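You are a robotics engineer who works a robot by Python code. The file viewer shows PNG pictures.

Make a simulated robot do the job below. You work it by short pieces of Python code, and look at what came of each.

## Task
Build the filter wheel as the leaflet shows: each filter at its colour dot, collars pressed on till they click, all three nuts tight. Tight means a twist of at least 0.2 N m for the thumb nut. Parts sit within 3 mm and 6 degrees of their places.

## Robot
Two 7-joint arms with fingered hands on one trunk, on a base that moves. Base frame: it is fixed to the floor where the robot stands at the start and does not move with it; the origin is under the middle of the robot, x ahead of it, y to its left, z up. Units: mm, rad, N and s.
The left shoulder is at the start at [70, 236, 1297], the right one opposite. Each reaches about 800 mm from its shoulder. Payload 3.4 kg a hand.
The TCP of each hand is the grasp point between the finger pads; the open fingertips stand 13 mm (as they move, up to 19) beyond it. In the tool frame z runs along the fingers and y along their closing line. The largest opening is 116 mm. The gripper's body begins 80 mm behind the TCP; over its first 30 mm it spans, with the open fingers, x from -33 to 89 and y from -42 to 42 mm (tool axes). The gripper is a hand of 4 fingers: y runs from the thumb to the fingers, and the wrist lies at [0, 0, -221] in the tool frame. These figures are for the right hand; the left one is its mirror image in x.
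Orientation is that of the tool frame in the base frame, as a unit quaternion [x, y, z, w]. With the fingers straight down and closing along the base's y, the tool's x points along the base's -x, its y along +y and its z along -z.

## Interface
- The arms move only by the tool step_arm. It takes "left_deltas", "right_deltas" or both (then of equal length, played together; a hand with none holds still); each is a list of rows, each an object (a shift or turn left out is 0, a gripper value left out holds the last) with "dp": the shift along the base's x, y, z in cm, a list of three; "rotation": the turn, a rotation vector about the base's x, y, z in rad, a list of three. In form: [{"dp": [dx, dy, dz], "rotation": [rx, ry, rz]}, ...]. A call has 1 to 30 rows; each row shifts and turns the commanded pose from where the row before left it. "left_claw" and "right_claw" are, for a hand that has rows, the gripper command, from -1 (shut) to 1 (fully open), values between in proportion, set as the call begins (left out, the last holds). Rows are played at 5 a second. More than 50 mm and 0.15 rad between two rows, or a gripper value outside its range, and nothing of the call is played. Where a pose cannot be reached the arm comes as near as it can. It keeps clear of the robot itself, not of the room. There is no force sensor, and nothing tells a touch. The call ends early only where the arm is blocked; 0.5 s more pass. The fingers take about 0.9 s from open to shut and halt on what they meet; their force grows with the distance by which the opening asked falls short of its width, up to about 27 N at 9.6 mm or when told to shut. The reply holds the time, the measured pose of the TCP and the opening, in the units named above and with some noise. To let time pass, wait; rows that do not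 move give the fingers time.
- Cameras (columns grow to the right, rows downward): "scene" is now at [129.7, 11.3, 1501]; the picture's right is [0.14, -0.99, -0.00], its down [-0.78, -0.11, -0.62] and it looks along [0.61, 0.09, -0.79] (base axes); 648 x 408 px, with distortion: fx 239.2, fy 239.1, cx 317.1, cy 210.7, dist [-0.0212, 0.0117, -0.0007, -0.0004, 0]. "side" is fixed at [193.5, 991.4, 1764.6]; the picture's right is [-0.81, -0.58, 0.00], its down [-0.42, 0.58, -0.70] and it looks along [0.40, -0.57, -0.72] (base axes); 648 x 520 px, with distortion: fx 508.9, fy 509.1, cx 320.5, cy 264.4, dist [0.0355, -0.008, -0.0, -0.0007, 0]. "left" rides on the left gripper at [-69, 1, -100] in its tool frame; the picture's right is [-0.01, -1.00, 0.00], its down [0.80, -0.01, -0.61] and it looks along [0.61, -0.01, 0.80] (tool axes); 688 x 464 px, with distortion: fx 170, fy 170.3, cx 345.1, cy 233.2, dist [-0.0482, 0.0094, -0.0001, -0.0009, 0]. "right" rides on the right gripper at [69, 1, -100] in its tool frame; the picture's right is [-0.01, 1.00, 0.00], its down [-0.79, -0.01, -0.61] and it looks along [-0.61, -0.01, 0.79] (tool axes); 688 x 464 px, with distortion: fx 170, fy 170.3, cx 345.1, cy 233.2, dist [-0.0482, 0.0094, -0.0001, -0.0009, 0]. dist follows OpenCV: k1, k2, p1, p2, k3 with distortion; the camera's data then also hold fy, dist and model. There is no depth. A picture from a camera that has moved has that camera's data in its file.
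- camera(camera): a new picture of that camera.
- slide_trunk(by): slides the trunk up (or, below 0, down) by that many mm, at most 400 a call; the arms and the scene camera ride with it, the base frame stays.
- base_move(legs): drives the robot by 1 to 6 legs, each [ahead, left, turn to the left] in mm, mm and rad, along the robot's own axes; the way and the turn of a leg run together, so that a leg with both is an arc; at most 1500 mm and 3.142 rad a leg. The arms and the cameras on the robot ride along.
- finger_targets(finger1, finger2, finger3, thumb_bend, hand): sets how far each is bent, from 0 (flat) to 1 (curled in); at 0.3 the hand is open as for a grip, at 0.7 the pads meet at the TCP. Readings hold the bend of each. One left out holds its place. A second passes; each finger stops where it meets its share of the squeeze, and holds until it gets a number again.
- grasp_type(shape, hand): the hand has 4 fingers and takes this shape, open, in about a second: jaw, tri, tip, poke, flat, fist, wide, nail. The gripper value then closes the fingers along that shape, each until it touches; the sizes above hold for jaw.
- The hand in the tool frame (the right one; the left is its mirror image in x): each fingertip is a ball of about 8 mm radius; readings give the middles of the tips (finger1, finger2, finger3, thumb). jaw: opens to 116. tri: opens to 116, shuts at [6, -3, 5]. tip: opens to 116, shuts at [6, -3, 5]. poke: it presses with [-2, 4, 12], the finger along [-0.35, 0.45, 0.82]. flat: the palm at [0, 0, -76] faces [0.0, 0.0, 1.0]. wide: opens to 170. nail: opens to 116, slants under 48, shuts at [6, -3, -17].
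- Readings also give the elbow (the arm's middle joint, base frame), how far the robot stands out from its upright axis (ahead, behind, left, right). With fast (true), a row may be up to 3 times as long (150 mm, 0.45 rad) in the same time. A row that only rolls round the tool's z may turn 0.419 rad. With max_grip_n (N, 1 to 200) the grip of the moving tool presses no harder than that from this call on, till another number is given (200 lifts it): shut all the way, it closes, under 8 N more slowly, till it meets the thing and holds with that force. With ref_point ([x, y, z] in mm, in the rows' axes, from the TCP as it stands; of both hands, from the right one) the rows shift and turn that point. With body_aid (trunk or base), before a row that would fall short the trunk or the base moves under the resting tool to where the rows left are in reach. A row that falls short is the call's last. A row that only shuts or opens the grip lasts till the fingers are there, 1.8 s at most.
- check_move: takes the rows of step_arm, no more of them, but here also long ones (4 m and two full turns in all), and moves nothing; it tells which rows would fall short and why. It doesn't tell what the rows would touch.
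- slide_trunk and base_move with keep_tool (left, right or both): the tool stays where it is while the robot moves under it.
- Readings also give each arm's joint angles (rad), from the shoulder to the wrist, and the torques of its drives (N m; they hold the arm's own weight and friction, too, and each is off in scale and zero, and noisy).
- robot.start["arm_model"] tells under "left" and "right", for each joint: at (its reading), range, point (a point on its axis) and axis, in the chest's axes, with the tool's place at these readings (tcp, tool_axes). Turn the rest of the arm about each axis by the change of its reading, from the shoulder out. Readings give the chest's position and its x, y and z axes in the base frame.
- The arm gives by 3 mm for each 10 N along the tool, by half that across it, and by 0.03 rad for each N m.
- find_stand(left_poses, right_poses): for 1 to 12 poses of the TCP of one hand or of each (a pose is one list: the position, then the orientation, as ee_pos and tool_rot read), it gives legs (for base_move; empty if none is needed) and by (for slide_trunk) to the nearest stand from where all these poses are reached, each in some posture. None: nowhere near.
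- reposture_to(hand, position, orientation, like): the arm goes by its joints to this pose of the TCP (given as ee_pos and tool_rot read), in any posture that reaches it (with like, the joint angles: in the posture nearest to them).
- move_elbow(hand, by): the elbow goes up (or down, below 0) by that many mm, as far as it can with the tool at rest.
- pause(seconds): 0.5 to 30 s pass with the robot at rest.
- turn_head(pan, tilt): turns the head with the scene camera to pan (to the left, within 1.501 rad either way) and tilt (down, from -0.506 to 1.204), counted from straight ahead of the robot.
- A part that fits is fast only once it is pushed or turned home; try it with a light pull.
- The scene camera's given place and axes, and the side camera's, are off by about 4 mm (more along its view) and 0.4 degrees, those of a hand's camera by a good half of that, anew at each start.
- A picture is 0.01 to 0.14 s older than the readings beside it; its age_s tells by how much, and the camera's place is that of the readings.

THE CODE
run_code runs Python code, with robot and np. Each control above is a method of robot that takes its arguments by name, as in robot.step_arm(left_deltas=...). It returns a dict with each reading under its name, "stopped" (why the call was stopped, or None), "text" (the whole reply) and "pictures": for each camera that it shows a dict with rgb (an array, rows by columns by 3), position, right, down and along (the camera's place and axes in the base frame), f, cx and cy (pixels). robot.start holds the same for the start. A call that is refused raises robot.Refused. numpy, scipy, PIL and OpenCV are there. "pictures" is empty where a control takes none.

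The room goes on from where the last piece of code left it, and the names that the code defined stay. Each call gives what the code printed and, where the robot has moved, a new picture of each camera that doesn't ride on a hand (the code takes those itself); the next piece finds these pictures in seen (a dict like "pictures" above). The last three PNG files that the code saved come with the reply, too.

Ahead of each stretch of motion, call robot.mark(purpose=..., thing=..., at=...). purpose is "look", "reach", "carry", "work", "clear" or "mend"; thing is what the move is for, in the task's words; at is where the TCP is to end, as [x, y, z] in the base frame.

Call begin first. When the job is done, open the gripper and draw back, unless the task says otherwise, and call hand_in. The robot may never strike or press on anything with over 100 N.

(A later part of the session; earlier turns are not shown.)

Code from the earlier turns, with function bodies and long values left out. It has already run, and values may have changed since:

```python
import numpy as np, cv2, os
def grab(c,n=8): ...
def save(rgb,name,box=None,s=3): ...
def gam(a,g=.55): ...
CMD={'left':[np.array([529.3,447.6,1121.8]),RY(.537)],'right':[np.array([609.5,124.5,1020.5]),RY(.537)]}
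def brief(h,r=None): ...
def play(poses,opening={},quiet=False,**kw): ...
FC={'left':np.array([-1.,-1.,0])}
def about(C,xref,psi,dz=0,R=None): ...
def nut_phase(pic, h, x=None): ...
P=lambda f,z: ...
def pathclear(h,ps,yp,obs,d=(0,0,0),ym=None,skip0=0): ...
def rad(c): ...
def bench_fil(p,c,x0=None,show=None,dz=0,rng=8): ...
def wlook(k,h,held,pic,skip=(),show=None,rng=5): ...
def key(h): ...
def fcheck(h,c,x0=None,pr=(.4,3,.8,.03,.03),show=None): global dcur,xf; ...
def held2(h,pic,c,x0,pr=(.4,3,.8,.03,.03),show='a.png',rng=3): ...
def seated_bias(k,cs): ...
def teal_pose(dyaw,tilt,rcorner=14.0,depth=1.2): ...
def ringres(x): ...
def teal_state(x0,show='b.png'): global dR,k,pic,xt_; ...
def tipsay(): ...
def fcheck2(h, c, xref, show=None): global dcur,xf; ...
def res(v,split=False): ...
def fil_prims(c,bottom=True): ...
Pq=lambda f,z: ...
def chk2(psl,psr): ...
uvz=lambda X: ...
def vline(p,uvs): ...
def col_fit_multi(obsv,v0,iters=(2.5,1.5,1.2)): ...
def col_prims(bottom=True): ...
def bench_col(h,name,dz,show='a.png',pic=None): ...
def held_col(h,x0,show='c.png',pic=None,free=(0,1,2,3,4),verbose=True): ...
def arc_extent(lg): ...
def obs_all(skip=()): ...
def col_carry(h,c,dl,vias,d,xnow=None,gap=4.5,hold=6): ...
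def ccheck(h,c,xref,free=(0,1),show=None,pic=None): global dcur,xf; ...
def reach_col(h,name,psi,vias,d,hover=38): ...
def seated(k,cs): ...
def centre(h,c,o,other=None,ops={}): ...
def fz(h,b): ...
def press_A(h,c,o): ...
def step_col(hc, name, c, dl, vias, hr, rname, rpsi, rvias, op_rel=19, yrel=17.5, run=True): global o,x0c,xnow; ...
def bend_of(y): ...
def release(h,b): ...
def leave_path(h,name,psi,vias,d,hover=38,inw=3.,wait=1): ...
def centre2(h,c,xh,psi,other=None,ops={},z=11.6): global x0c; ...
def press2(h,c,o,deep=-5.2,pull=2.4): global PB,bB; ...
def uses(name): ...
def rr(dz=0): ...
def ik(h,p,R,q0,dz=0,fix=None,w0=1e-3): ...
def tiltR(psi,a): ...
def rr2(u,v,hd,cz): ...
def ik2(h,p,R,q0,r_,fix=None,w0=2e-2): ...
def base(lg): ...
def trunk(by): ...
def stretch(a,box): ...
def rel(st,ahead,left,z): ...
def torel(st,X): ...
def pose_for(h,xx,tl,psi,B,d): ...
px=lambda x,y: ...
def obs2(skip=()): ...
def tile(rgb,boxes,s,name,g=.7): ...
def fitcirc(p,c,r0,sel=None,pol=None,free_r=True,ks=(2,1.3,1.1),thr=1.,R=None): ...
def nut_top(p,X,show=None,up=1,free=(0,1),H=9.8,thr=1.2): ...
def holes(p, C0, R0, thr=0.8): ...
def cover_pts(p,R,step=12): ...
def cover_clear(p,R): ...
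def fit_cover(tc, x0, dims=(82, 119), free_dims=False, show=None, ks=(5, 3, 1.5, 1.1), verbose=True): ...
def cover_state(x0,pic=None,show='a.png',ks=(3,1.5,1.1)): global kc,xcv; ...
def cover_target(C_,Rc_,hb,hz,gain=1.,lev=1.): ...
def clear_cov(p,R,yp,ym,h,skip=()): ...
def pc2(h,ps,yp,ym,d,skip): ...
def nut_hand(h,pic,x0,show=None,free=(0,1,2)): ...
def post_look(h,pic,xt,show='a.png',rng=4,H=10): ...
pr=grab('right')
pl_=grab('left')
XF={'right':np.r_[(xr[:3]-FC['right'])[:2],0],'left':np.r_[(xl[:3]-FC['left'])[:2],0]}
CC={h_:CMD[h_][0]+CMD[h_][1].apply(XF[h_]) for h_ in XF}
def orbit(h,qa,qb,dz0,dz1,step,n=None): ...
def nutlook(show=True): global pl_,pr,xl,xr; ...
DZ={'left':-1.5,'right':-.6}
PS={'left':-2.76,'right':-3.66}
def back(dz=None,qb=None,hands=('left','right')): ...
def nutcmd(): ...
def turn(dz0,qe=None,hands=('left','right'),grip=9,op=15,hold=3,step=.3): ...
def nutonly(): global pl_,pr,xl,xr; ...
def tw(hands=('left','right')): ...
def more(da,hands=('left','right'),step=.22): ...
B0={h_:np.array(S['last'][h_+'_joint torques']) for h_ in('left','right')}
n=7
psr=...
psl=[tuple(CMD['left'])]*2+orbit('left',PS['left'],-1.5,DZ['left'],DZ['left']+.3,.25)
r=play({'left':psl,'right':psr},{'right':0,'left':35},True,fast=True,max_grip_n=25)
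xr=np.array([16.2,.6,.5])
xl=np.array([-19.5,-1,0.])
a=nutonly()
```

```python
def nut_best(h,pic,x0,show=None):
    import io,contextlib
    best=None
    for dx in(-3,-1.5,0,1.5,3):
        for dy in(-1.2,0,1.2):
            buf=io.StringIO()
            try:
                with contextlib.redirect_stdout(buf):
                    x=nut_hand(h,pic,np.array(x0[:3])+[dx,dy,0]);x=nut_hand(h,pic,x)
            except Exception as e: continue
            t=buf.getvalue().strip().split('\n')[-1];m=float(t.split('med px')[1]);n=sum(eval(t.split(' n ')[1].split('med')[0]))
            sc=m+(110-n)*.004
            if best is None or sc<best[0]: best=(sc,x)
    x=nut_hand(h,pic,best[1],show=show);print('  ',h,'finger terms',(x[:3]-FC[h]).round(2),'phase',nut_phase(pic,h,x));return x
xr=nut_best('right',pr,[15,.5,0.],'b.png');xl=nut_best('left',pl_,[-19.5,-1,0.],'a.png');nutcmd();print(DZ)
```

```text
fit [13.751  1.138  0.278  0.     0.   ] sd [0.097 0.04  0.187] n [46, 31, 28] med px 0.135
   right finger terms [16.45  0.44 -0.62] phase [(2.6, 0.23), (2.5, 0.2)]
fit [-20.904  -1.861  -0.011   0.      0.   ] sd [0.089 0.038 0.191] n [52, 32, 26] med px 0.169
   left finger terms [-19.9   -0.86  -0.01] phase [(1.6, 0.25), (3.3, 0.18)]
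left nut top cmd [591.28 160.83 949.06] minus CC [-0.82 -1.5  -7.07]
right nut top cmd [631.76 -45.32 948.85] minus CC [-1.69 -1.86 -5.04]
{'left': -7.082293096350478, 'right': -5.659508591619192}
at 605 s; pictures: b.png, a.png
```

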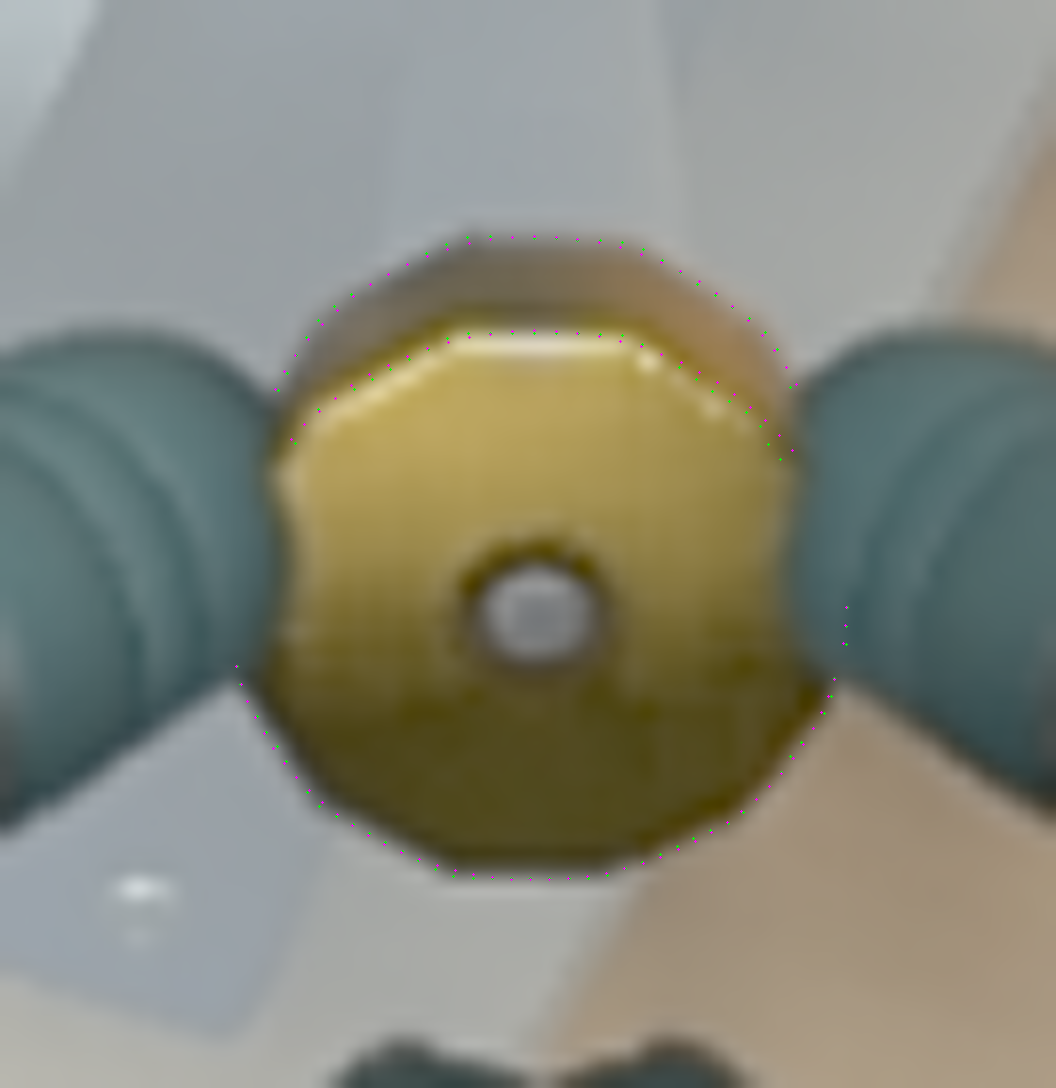

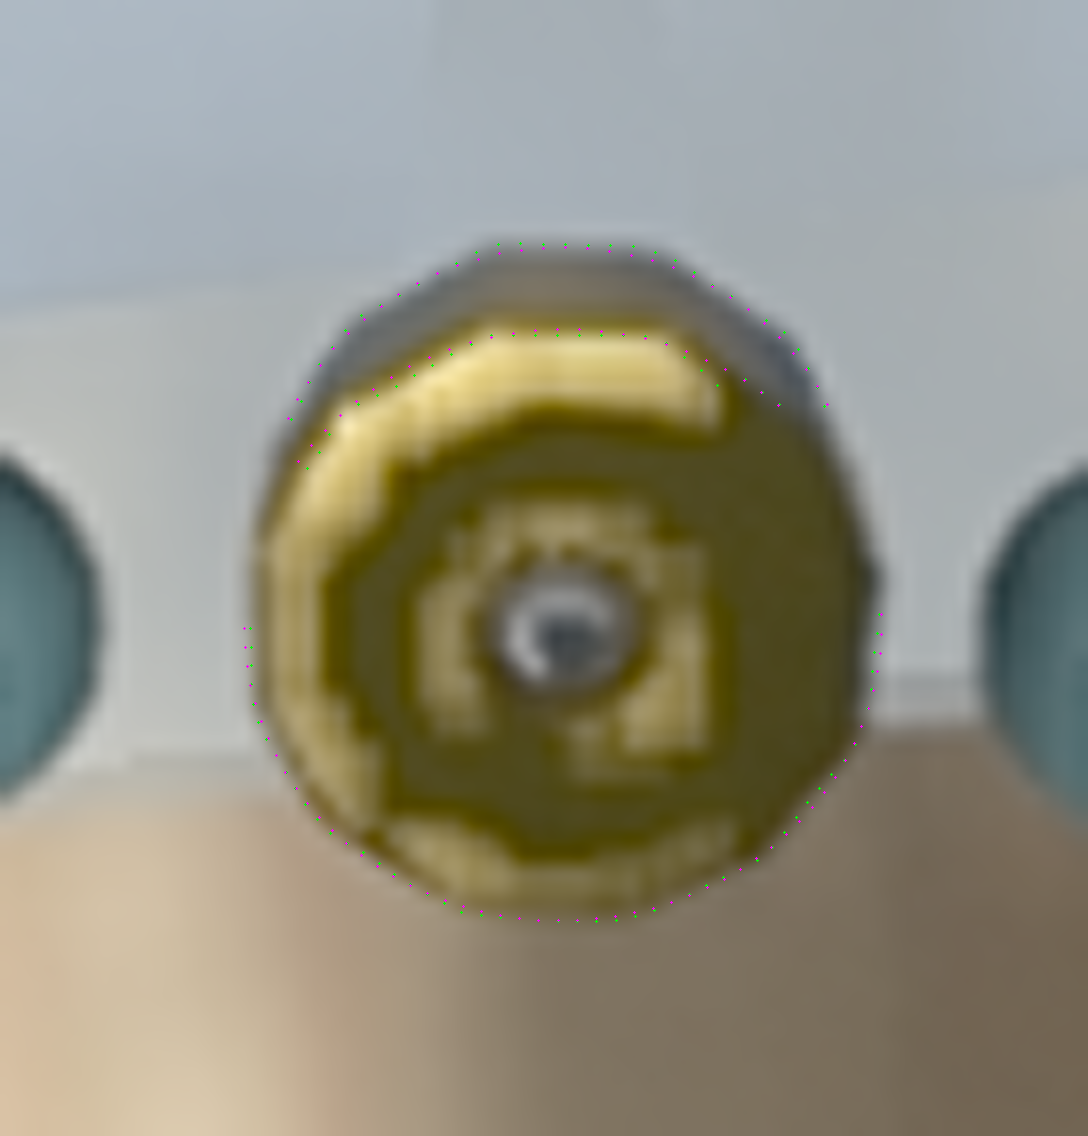

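```python
robot.mark(purpose='work',thing='tighten both thumb nuts (fresh grip)',at=[float(v) for v in CMD['right'][0]])
CC['left']=CC['left']+[-.7,-1.2,0];CC['right']=CC['right']+[0,-.2,0]
qn=PS['right']+1.047-.03
psr=[tuple(CMD['right'])]*2+orbit('right',PS['right'],qn,DZ['right'],DZ['right'],.3)
psl=[about(CC['left'],XF['left'],PS['left'],DZ['left'])]
r=play({'left':psl,'right':psr},{'right':35},True,fast=True)
PS['right']=qn
brief('left');brief('right');B0={h_:np.array(r[h_+'_joint torques']) for h_ in('left','right')}
def look2():
    global pr,pl_,xr,xl
    pr=grab('right');pl_=grab('left');xr=nut_best('right',pr,[16,.5,0.]);xl=nut_best('left',pl_,[-19.5,-1,0.]);nutcmd()
    save(np.hstack([gam(pl_['rgb'],.6)[140:240,295:395],gam(pr['rgb'],.6)[140:240,295:395]]),'a.png',s=7)
look2()
```

```text
left t 607.6 pos [588.3 178.6 952.8] err [-1.7 -0.9  3.8] rerr [ 0.003  0.    -0.007] yaw -1.507 open 34.3 
  q [1.511, 0.328, -1.569, 1.756, -1.634, 1.566, -1.534] tq [12.91, -0.2, 5.65, 0.18, 0.01, -0.07, 0.01] 
  elbow [547.3, 482.8, 1179.1] tips [[-19.5, 26.0, 4.7], [18.5, 24.6, 5.2], [18.7, -25.0, 4.1], [-18.8, -26.4, 5.4]] [0.58, 0.58, 0.58, 0.58]
right t 607.6 pos [632.3 -63.9 952.3] err [-2.4 -1.4  4.1] rerr [-0.006 -0.003 -0.004] yaw -1.517 open 35.2 
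  q [1.241, 0.899, -1.218, 1.761, 1.379, -1.696, 0.646] tq [9.82, 1.66, 6.52, 0.36, 0.07, 0.08, -0.17] 
  elbow [380.7, -235.5, 1145.5] tips [[18.3, 25.2, 4.3], [-18.8, 24.6, 3.8], [-18.9, -25.9, 4.4], [19.7, -27.0, 5.1]] [0.58, 0.58, 0.58, 0.58]
fit [16.867 -0.398  0.586  0.     0.   ] sd [0.088 0.037 0.177] n [51, 32, 28] med px 0.135
   right finger terms [19.57 -1.1  -0.31] phase [(0.7, 0.25), (0.5, 0.16)]
fit [-19.271   0.054   1.192   0.      0.   ] sd [0.102 0.039 0.213] n [51, 31, 28] med px 0.202
   left finger terms [-18.27   1.05   1.19] phase [(1.9, 0.27), (2.0, 0.12)]
left nut top cmd [592.37 161.39 947.86] minus CC [ 0.97  0.26 -8.27]
right nut top cmd [632.43 -43.06 948.54] minus CC [-1.02  0.6  -5.35]
at 608 s; pictures: scene, side, a.png
```

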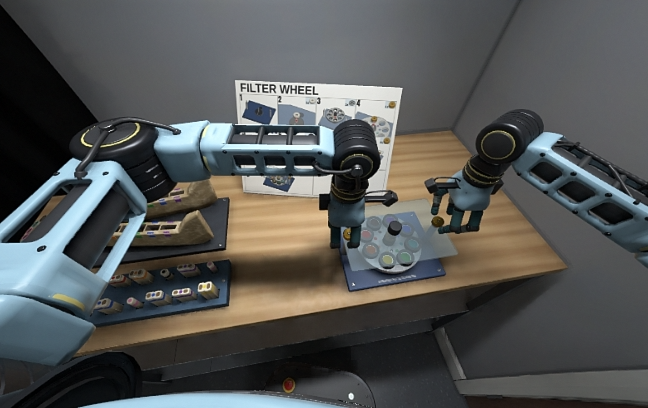

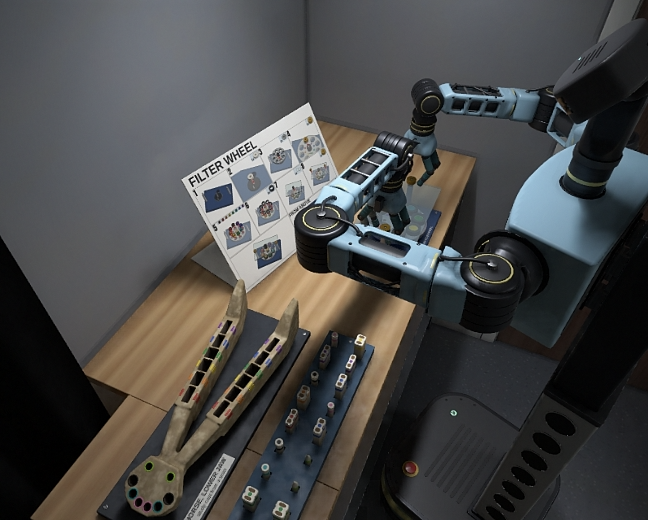

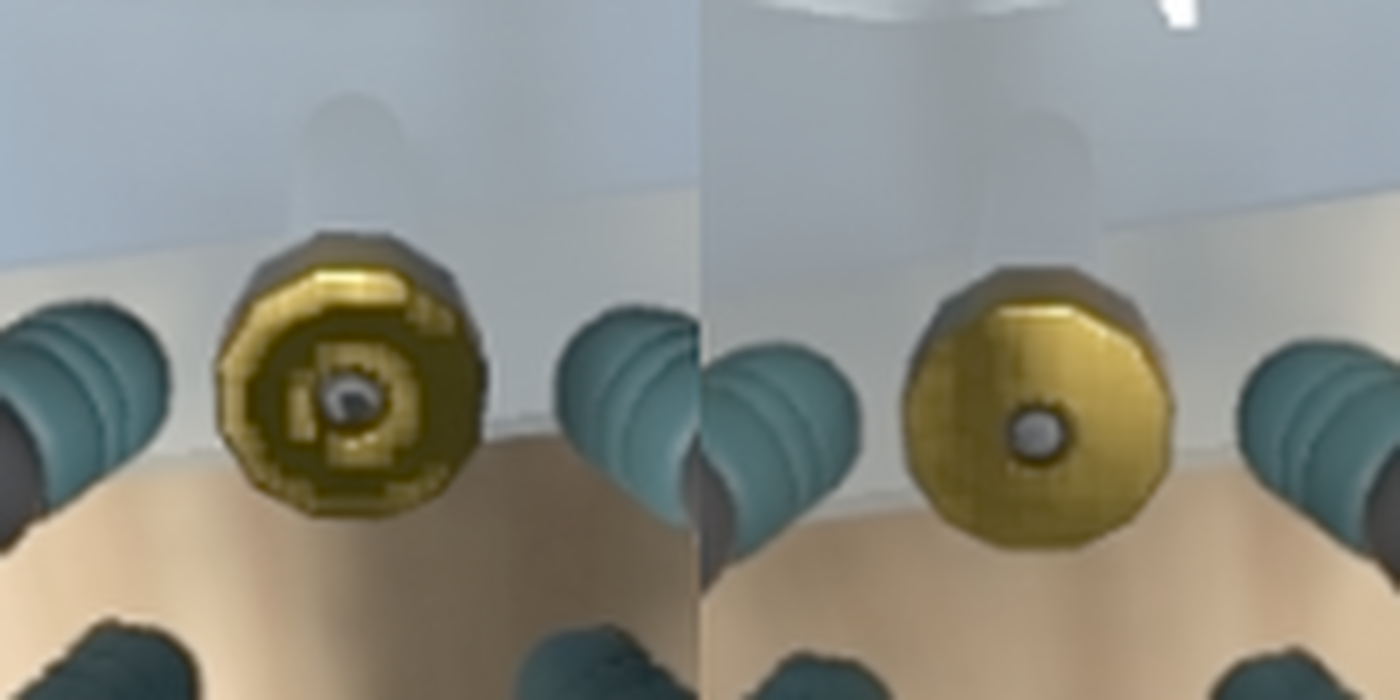

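```python
CC['left']=CC['left']+[.6,.1,0];CC['right']=CC['right']+[-.7,.4,0];DZ['left']-=.6
play({h_:[about(CC[h_],XF[h_],PS[h_],DZ[h_])]*5 for h_ in('left','right')},{'left':0,'right':0},max_grip_n=25)
tw();look2()
```

```text
left t 609.6 pos [588.4 179.  952.1] err [-2.2 -0.6  3.7] rerr [ 0.004 -0.001 -0.006] yaw -1.506 open 15.4 
  q [1.51, 0.326, -1.571, 1.752, -1.635, 1.564, -1.534] tq [13.96, -0.73, 6.22, 0.6, 0.06, -0.17, -0.01] 
  elbow [546.2, 480.8, 1181.8] tips [[-18.8, 16.1, 4.4], [19.2, 5.6, 3.0], [19.5, -5.2, 3.1], [-18.1, -15.2, 2.2]] [0.64, 0.72, 0.72, 0.62]
right t 609.6 pos [631.7 -63.1 951. ] err [-2.3 -1.   2.8] rerr [-0.004 -0.002 -0.003] yaw -1.516 open 15.6 
  q [1.237, 0.902, -1.22, 1.77, 1.379, -1.695, 0.649] tq [10.45, 1.94, 7.07, 0.87, -0.12, 0.27, -0.11] 
  elbow [379.8, -235.2, 1143.9] tips [[19.1, 17.0, 4.0], [-18.6, 3.4, 3.3], [-18.4, -6.7, 2.1], [17.5, -16.3, 2.0]] [0.64, 0.72, 0.71, 0.62]
left -1.5  force on hand (tool) [0.3 0.3 2.4] twist on nut 0.015 tq7 -0.01
right -1.51  force on hand (tool) [ 0.2 -1.1  1.1] twist on nut 0.038 tq7 -0.11
fit [15.892  1.04   0.105  0.     0.   ] sd [0.096 0.04  0.201] n [50, 31, 29] med px 0.146
   right finger terms [18.59  0.34 -0.79] phase [(0.7, 0.23), (0.5, 0.19)]
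fit [-19.22   -0.815   0.117   0.      0.   ] sd [0.104 0.051 0.232] n [48, 31, 26] med px 0.253
   left finger terms [-18.22   0.18   0.12] phase [(1.7, 0.24), (4.0, 0.24)]
left nut top cmd [592.1  161.48 948.33] minus CC [ 0.1   0.25 -7.8 ]
right nut top cmd [633.22 -43.55 949.02] minus CC [ 0.47 -0.29 -4.86]
at 610 s; pictures: scene, side, a.png
```

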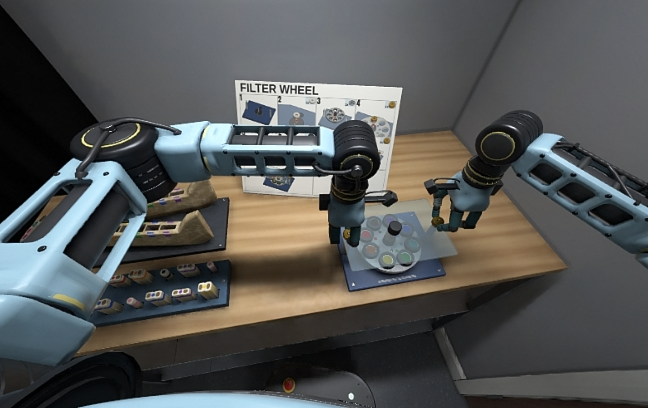

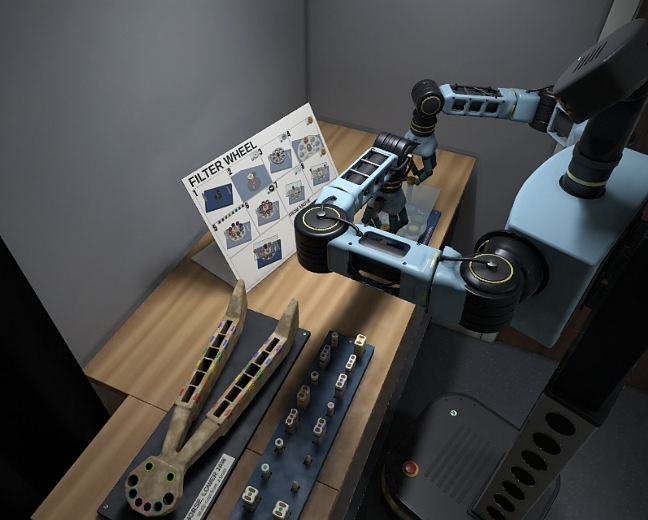

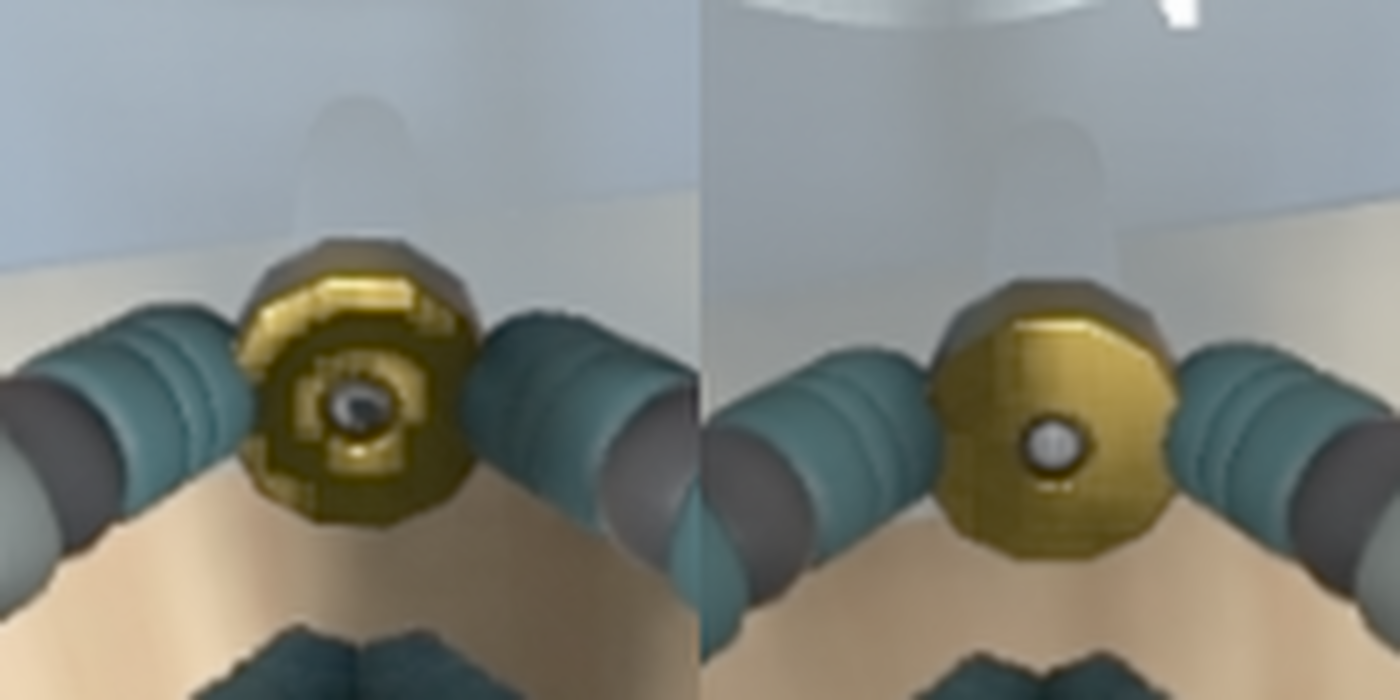

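```python
more({'left':.22,'right':.22},step=.11)
tw();look2()
```

```text
left t 610.8 pos [593.2 179.6 951.6] err [-1.5  0.1  3.2] rerr [-0.003  0.     0.008] yaw -1.712 open 15.4 
  q [1.511, 0.33, -1.573, 1.742, -1.634, 1.559, -1.754] tq [13.51, -0.56, 6.37, 0.53, 0.03, -0.3, -0.34] 
  elbow [548.2, 483.9, 1179.0] tips [[-18.8, 16.1, 4.4], [19.2, 5.6, 3.0], [19.5, -5.2, 3.1], [-18.8, -16.1, 3.2]] [0.64, 0.72, 0.72, 0.62]
right t 610.8 pos [628.  -63.  951.2] err [-1.8 -1.1  3. ] rerr [0.002 0.001 0.006] yaw -1.727 open 15.7 
  q [1.22, 0.909, -1.201, 1.784, 1.379, -1.7, 0.866] tq [11.45, 1.55, 8.26, 0.09, -0.24, 0.32, 0.09] 
  elbow [376.3, -234.7, 1139.8] tips [[19.1, 17.0, 4.0], [-18.6, 3.4, 3.3], [-18.4, -6.7, 2.1], [17.5, -16.3, 2.0]] [0.64, 0.72, 0.71, 0.62]
left -1.72  force on hand (tool) [ 0.8 -0.1  1.6] twist on nut 0.352 tq7 -0.34
right -1.73  force on hand (tool) [ 0.2 -1.6  3.4] twist on nut 0.229 tq7 0.09
fit [15.835  0.837  0.116  0.     0.   ] sd [0.102 0.044 0.206] n [51, 31, 27] med px 0.177
   right finger terms [18.54  0.14 -0.78] phase [(-2.6, 0.23), (-2.9, 0.19)]
fit [-19.638  -0.991  -0.005   0.      0.   ] sd [0.112 0.047 0.226] n [51, 31, 28] med px 0.224
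   left finger terms [-18.64   0.01  -0.01] phase [(-7.1, 0.2), (-8.0, 0.09)]
left nut top cmd [591.92 161.06 948.42] minus CC [-0.08 -0.16 -7.71]
right nut top cmd [632.94 -43.67 948.98] minus CC [ 0.19 -0.41 -4.91]
at 611 s; pictures: scene, side, a.png
```

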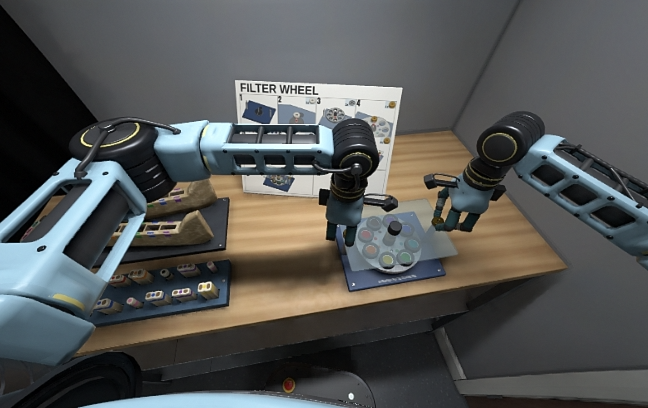

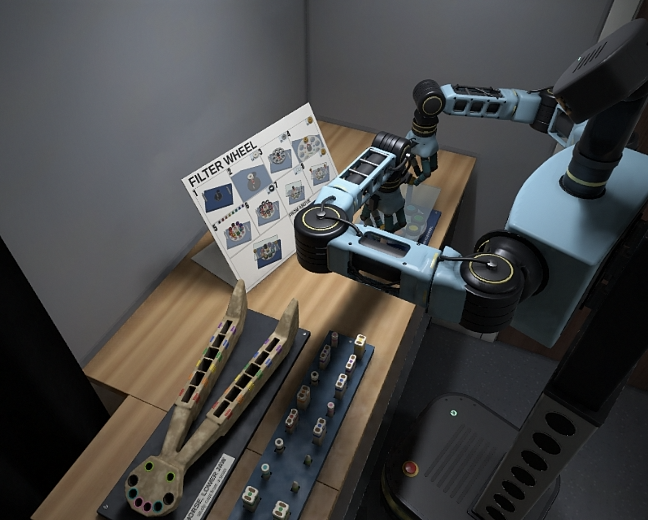

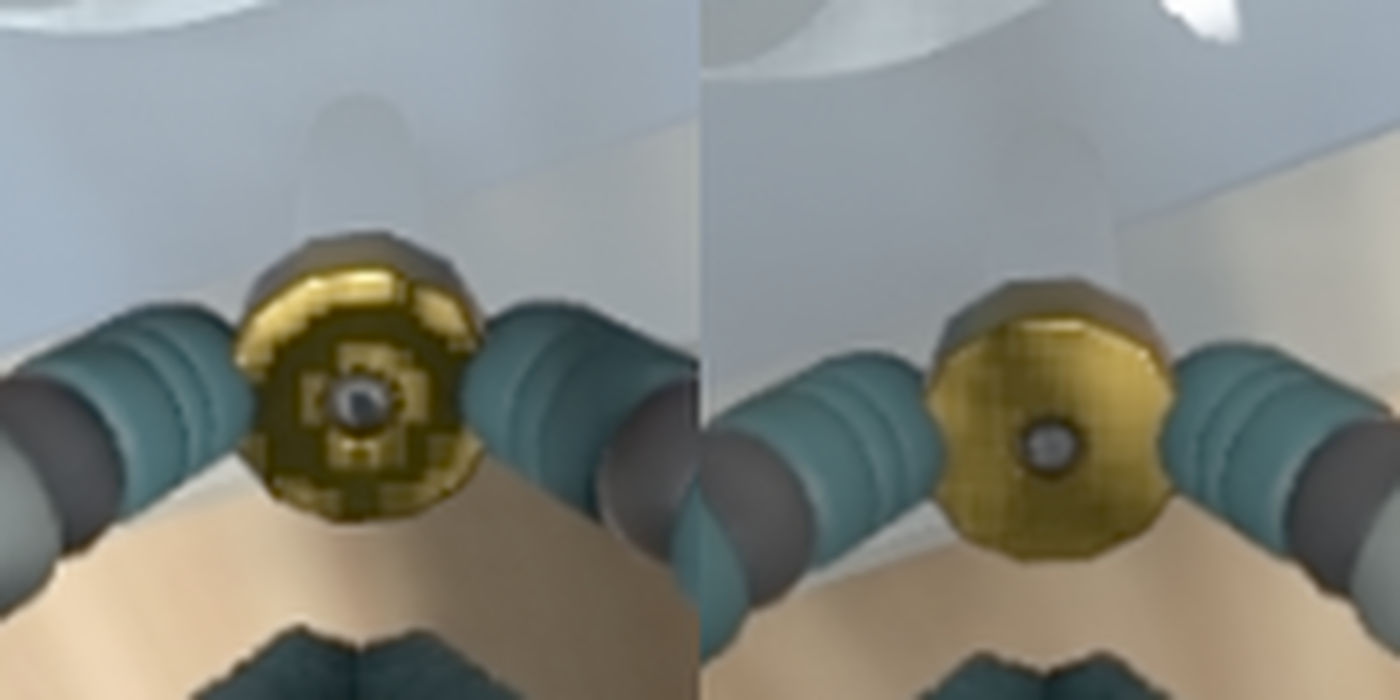

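```python
robot.mark(purpose='work',thing='tighten the right thumb nut (left hand lets go)',at=[float(v) for v in CMD['right'][0]])
psr=orbit('right',PS['right'],PS['right']-.4,DZ['right'],DZ['right']-.05,.12,6)
p0,Rl=CMD['left'];psl=[(p0+[0,0,z],Rl) for z in(0,0,4,16,32,40)]
r=play({'left':psl,'right':psr},{'left':45},True)
PS['right']-=.4;DZ['right']-=.05
brief('left');brief('right');tw(('right',))
pr=grab('right');xr=nut_best('right',pr,[16,.5,0.],'b.png')
pl_=grab('left');save(gam(pl_['rgb'],.6),'a.png',box=(150,60,540,330),s=3.5)
```

```text
left t 612.6 pos [592.9 177.8 992. ] err [-1.8 -1.7  3.6] rerr [-0.002 -0.001 -0.001] yaw -1.721 open 45.4 
  q [1.571, 0.326, -1.513, 1.742, -1.564, 1.625, -1.763] tq [13.29, -0.66, 5.63, -0.31, 0.05, -0.04, 0.01] 
  elbow [550.0, 482.7, 1195.8] tips [[-19.6, 30.7, 3.9], [18.9, 29.9, 3.8], [18.6, -30.3, 5.1], [-18.8, -31.4, 5.0]] [0.54, 0.55, 0.55, 0.54]
right t 612.6 pos [622.2 -59.6 951.1] err [-0.6 -0.3  3. ] rerr [-0.002  0.004  0.006] yaw -2.127 open 15.7 
  q [1.192, 0.916, -1.171, 1.819, 1.368, -1.716, 1.279] tq [9.45, 2.53, 6.43, 0.49, 0.33, -0.31, 0.14] 
  elbow [373.9, -239.3, 1135.4] tips [[19.1, 17.0, 4.0], [-18.6, 3.4, 3.3], [-18.4, -6.7, 2.1], [17.5, -16.3, 2.0]] [0.64, 0.72, 0.71, 0.62]
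right -2.13  force on hand (tool) [1.4 1.8 0.7] twist on nut 0.344 tq7 0.14
fit [15.635  1.082  0.079  0.     0.   ] sd [0.096 0.041 0.192] n [49, 31, 29] med px 0.151
   right finger terms [18.34  0.38 -0.82] phase [(-7.3, 0.22), (-8.3, 0.22)]
at 613 s; pictures: scene, side, b.png, a.png
```

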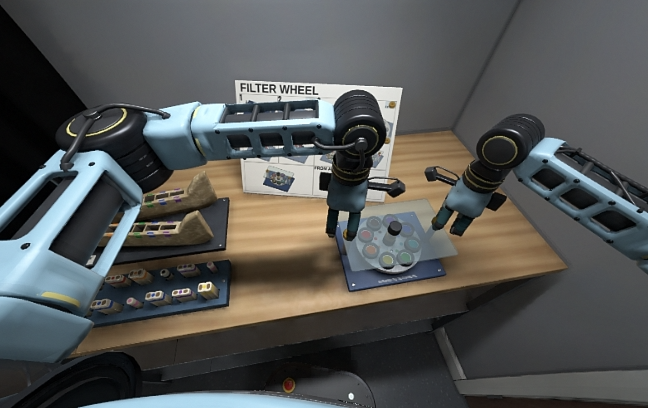

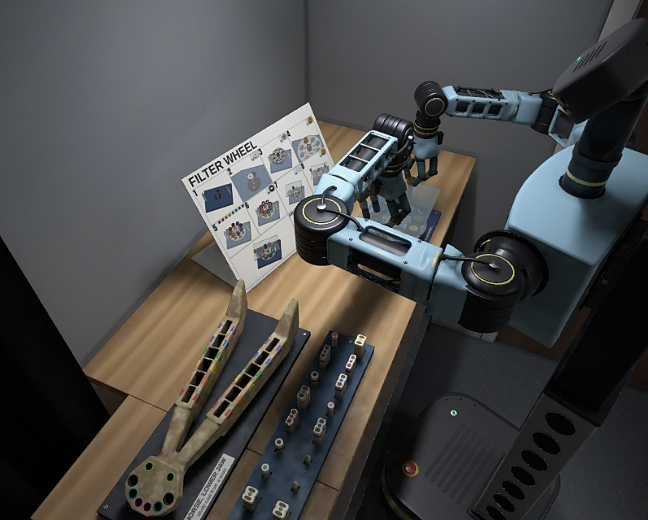

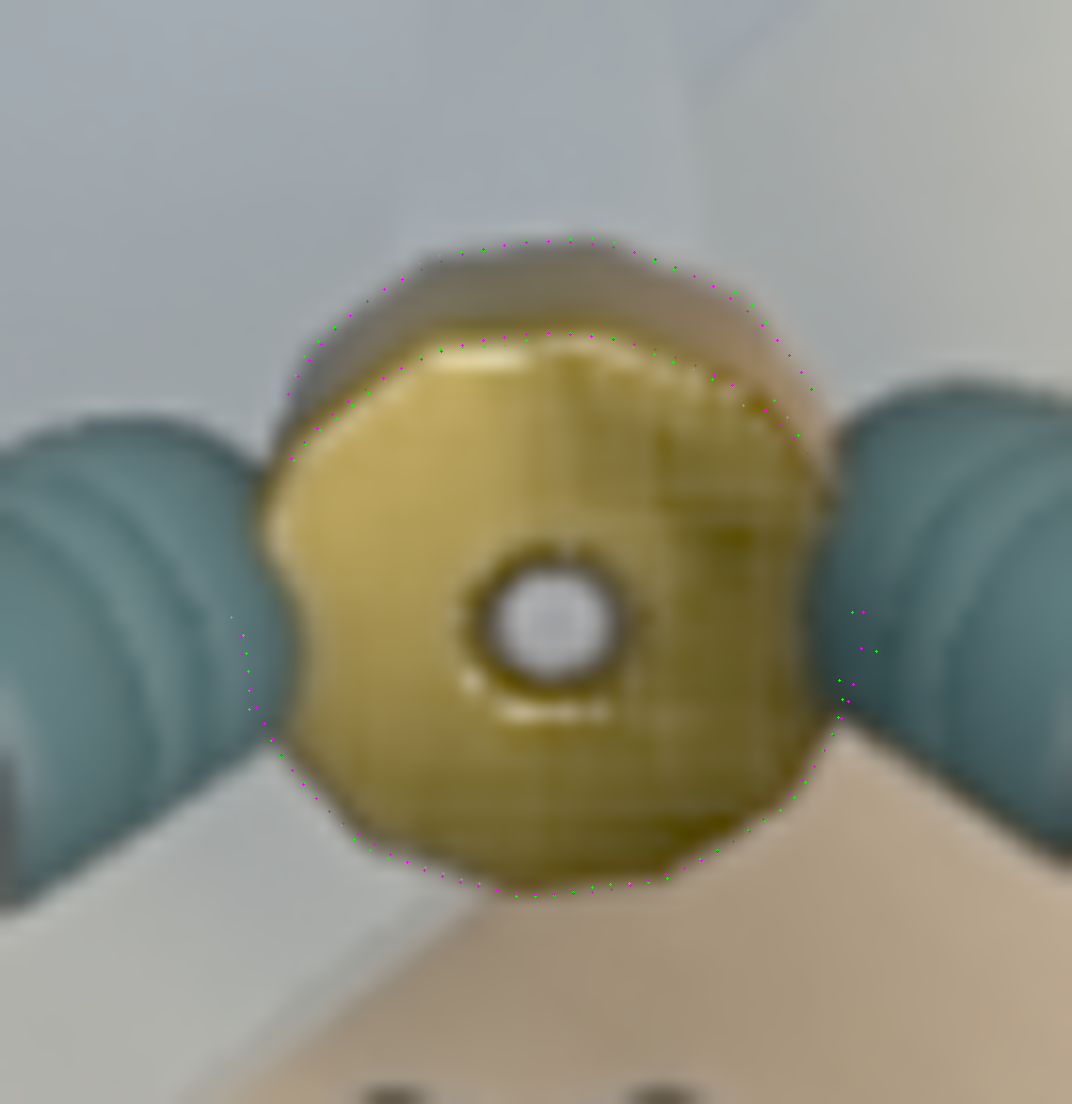

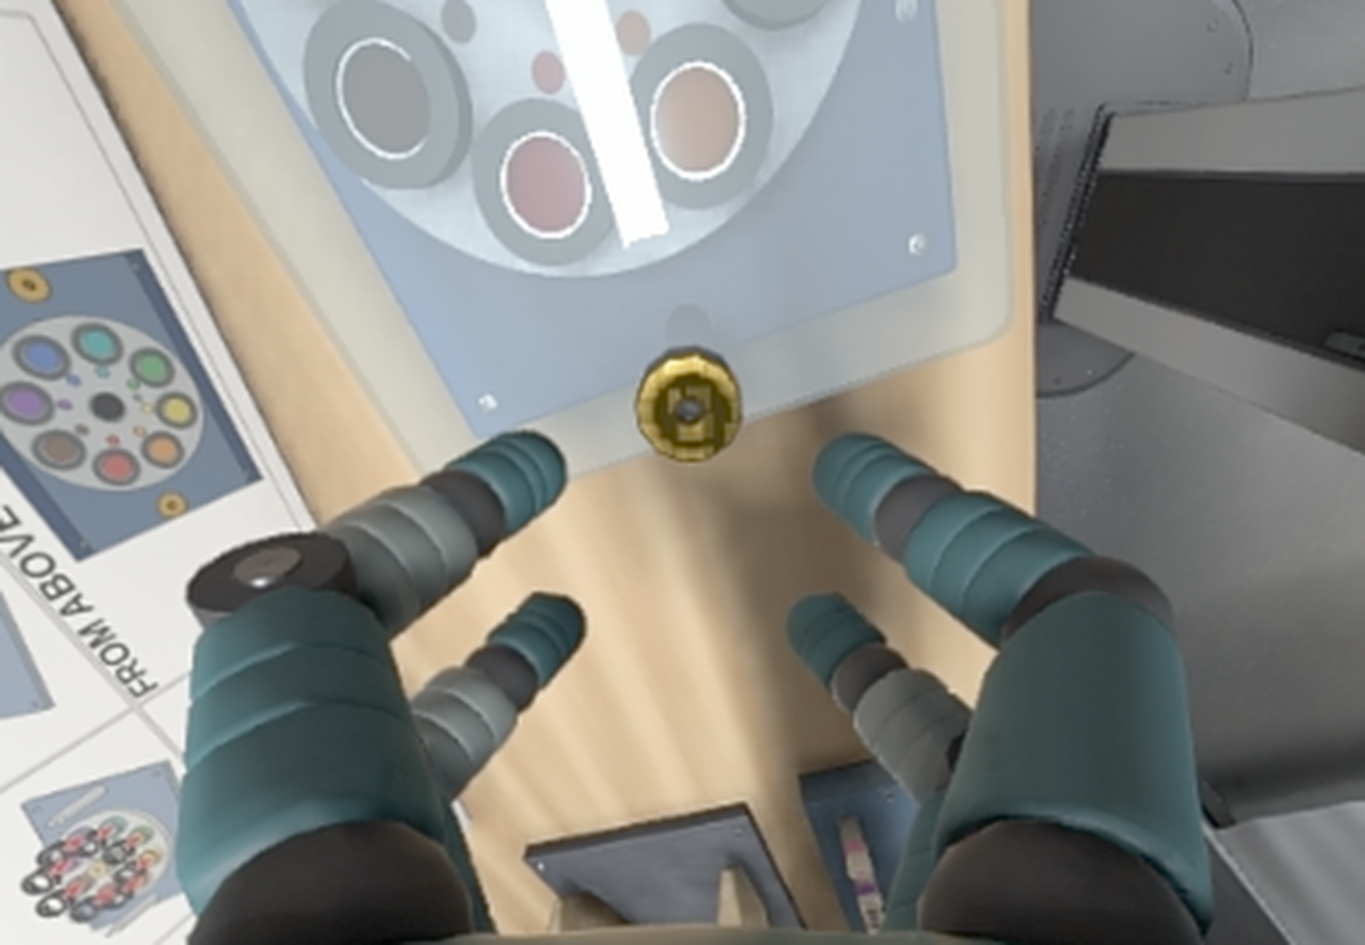

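```python
p0,Rr=CMD['right'];psr=[(p0+[0,0,z],Rr) for z in(0,0,4,18,42,62,70)]
p1,Rl=CMD['left'];psl=[(p1+[0,0,z],Rl) for z in(0,0,2,9,19,27,30)]
robot.mark(purpose='clear',thing='thumb nuts',at=[float(v) for v in psr[-1][0]])
r=play({'left':psl,'right':psr},{'right':45})
pr=grab('right');pl_=grab('left')
save(gam(pr['rgb'],.7),'a.png',box=(170,0,520,260),s=4);save(gam(pl_['rgb'],.7),'b.png',box=(170,0,520,260),s=4)
ps=grab('scene');save(gam(ps['rgb'],.7),'c.png',box=(310,170,490,310),s=8)
```

```text
left t 615.4 pos [ 592.   178.5 1021.9] err [-2.7 -1.   3.5] rerr [-0.    -0.003 -0.001] yaw -1.721 open 45.4 
  q [1.618, 0.319, -1.47, 1.728, -1.513, 1.676, -1.765] tq [13.26, -0.47, 5.72, -0.28, 0.04, -0.06, 0.02] 
  elbow [547.0, 479.8, 1211.2] tips [[-19.6, 30.7, 3.9], [18.9, 29.9, 3.8], [18.6, -30.3, 5.1], [-18.8, -31.4, 5.0]] [0.54, 0.55, 0.55, 0.54]
right t 615.4 pos [ 620.9  -61.5 1022.2] err [-1.9 -2.2  4.1] rerr [-0.001  0.002  0.002] yaw -2.131 open 45.4 
  q [1.332, 0.901, -1.122, 1.805, 1.484, -1.859, 1.306] tq [10.4, 0.44, 6.39, 0.01, 0.09, 0.03, -0.12] 
  elbow [385.3, -237.1, 1162.9] tips [[18.6, 31.6, 4.2], [-18.7, 30.0, 5.4], [-18.8, -30.0, 5.2], [18.0, -30.7, 4.6]] [0.54, 0.55, 0.55, 0.54]
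at 615 s; pictures: scene, side, a.png, b.png, c.png
```

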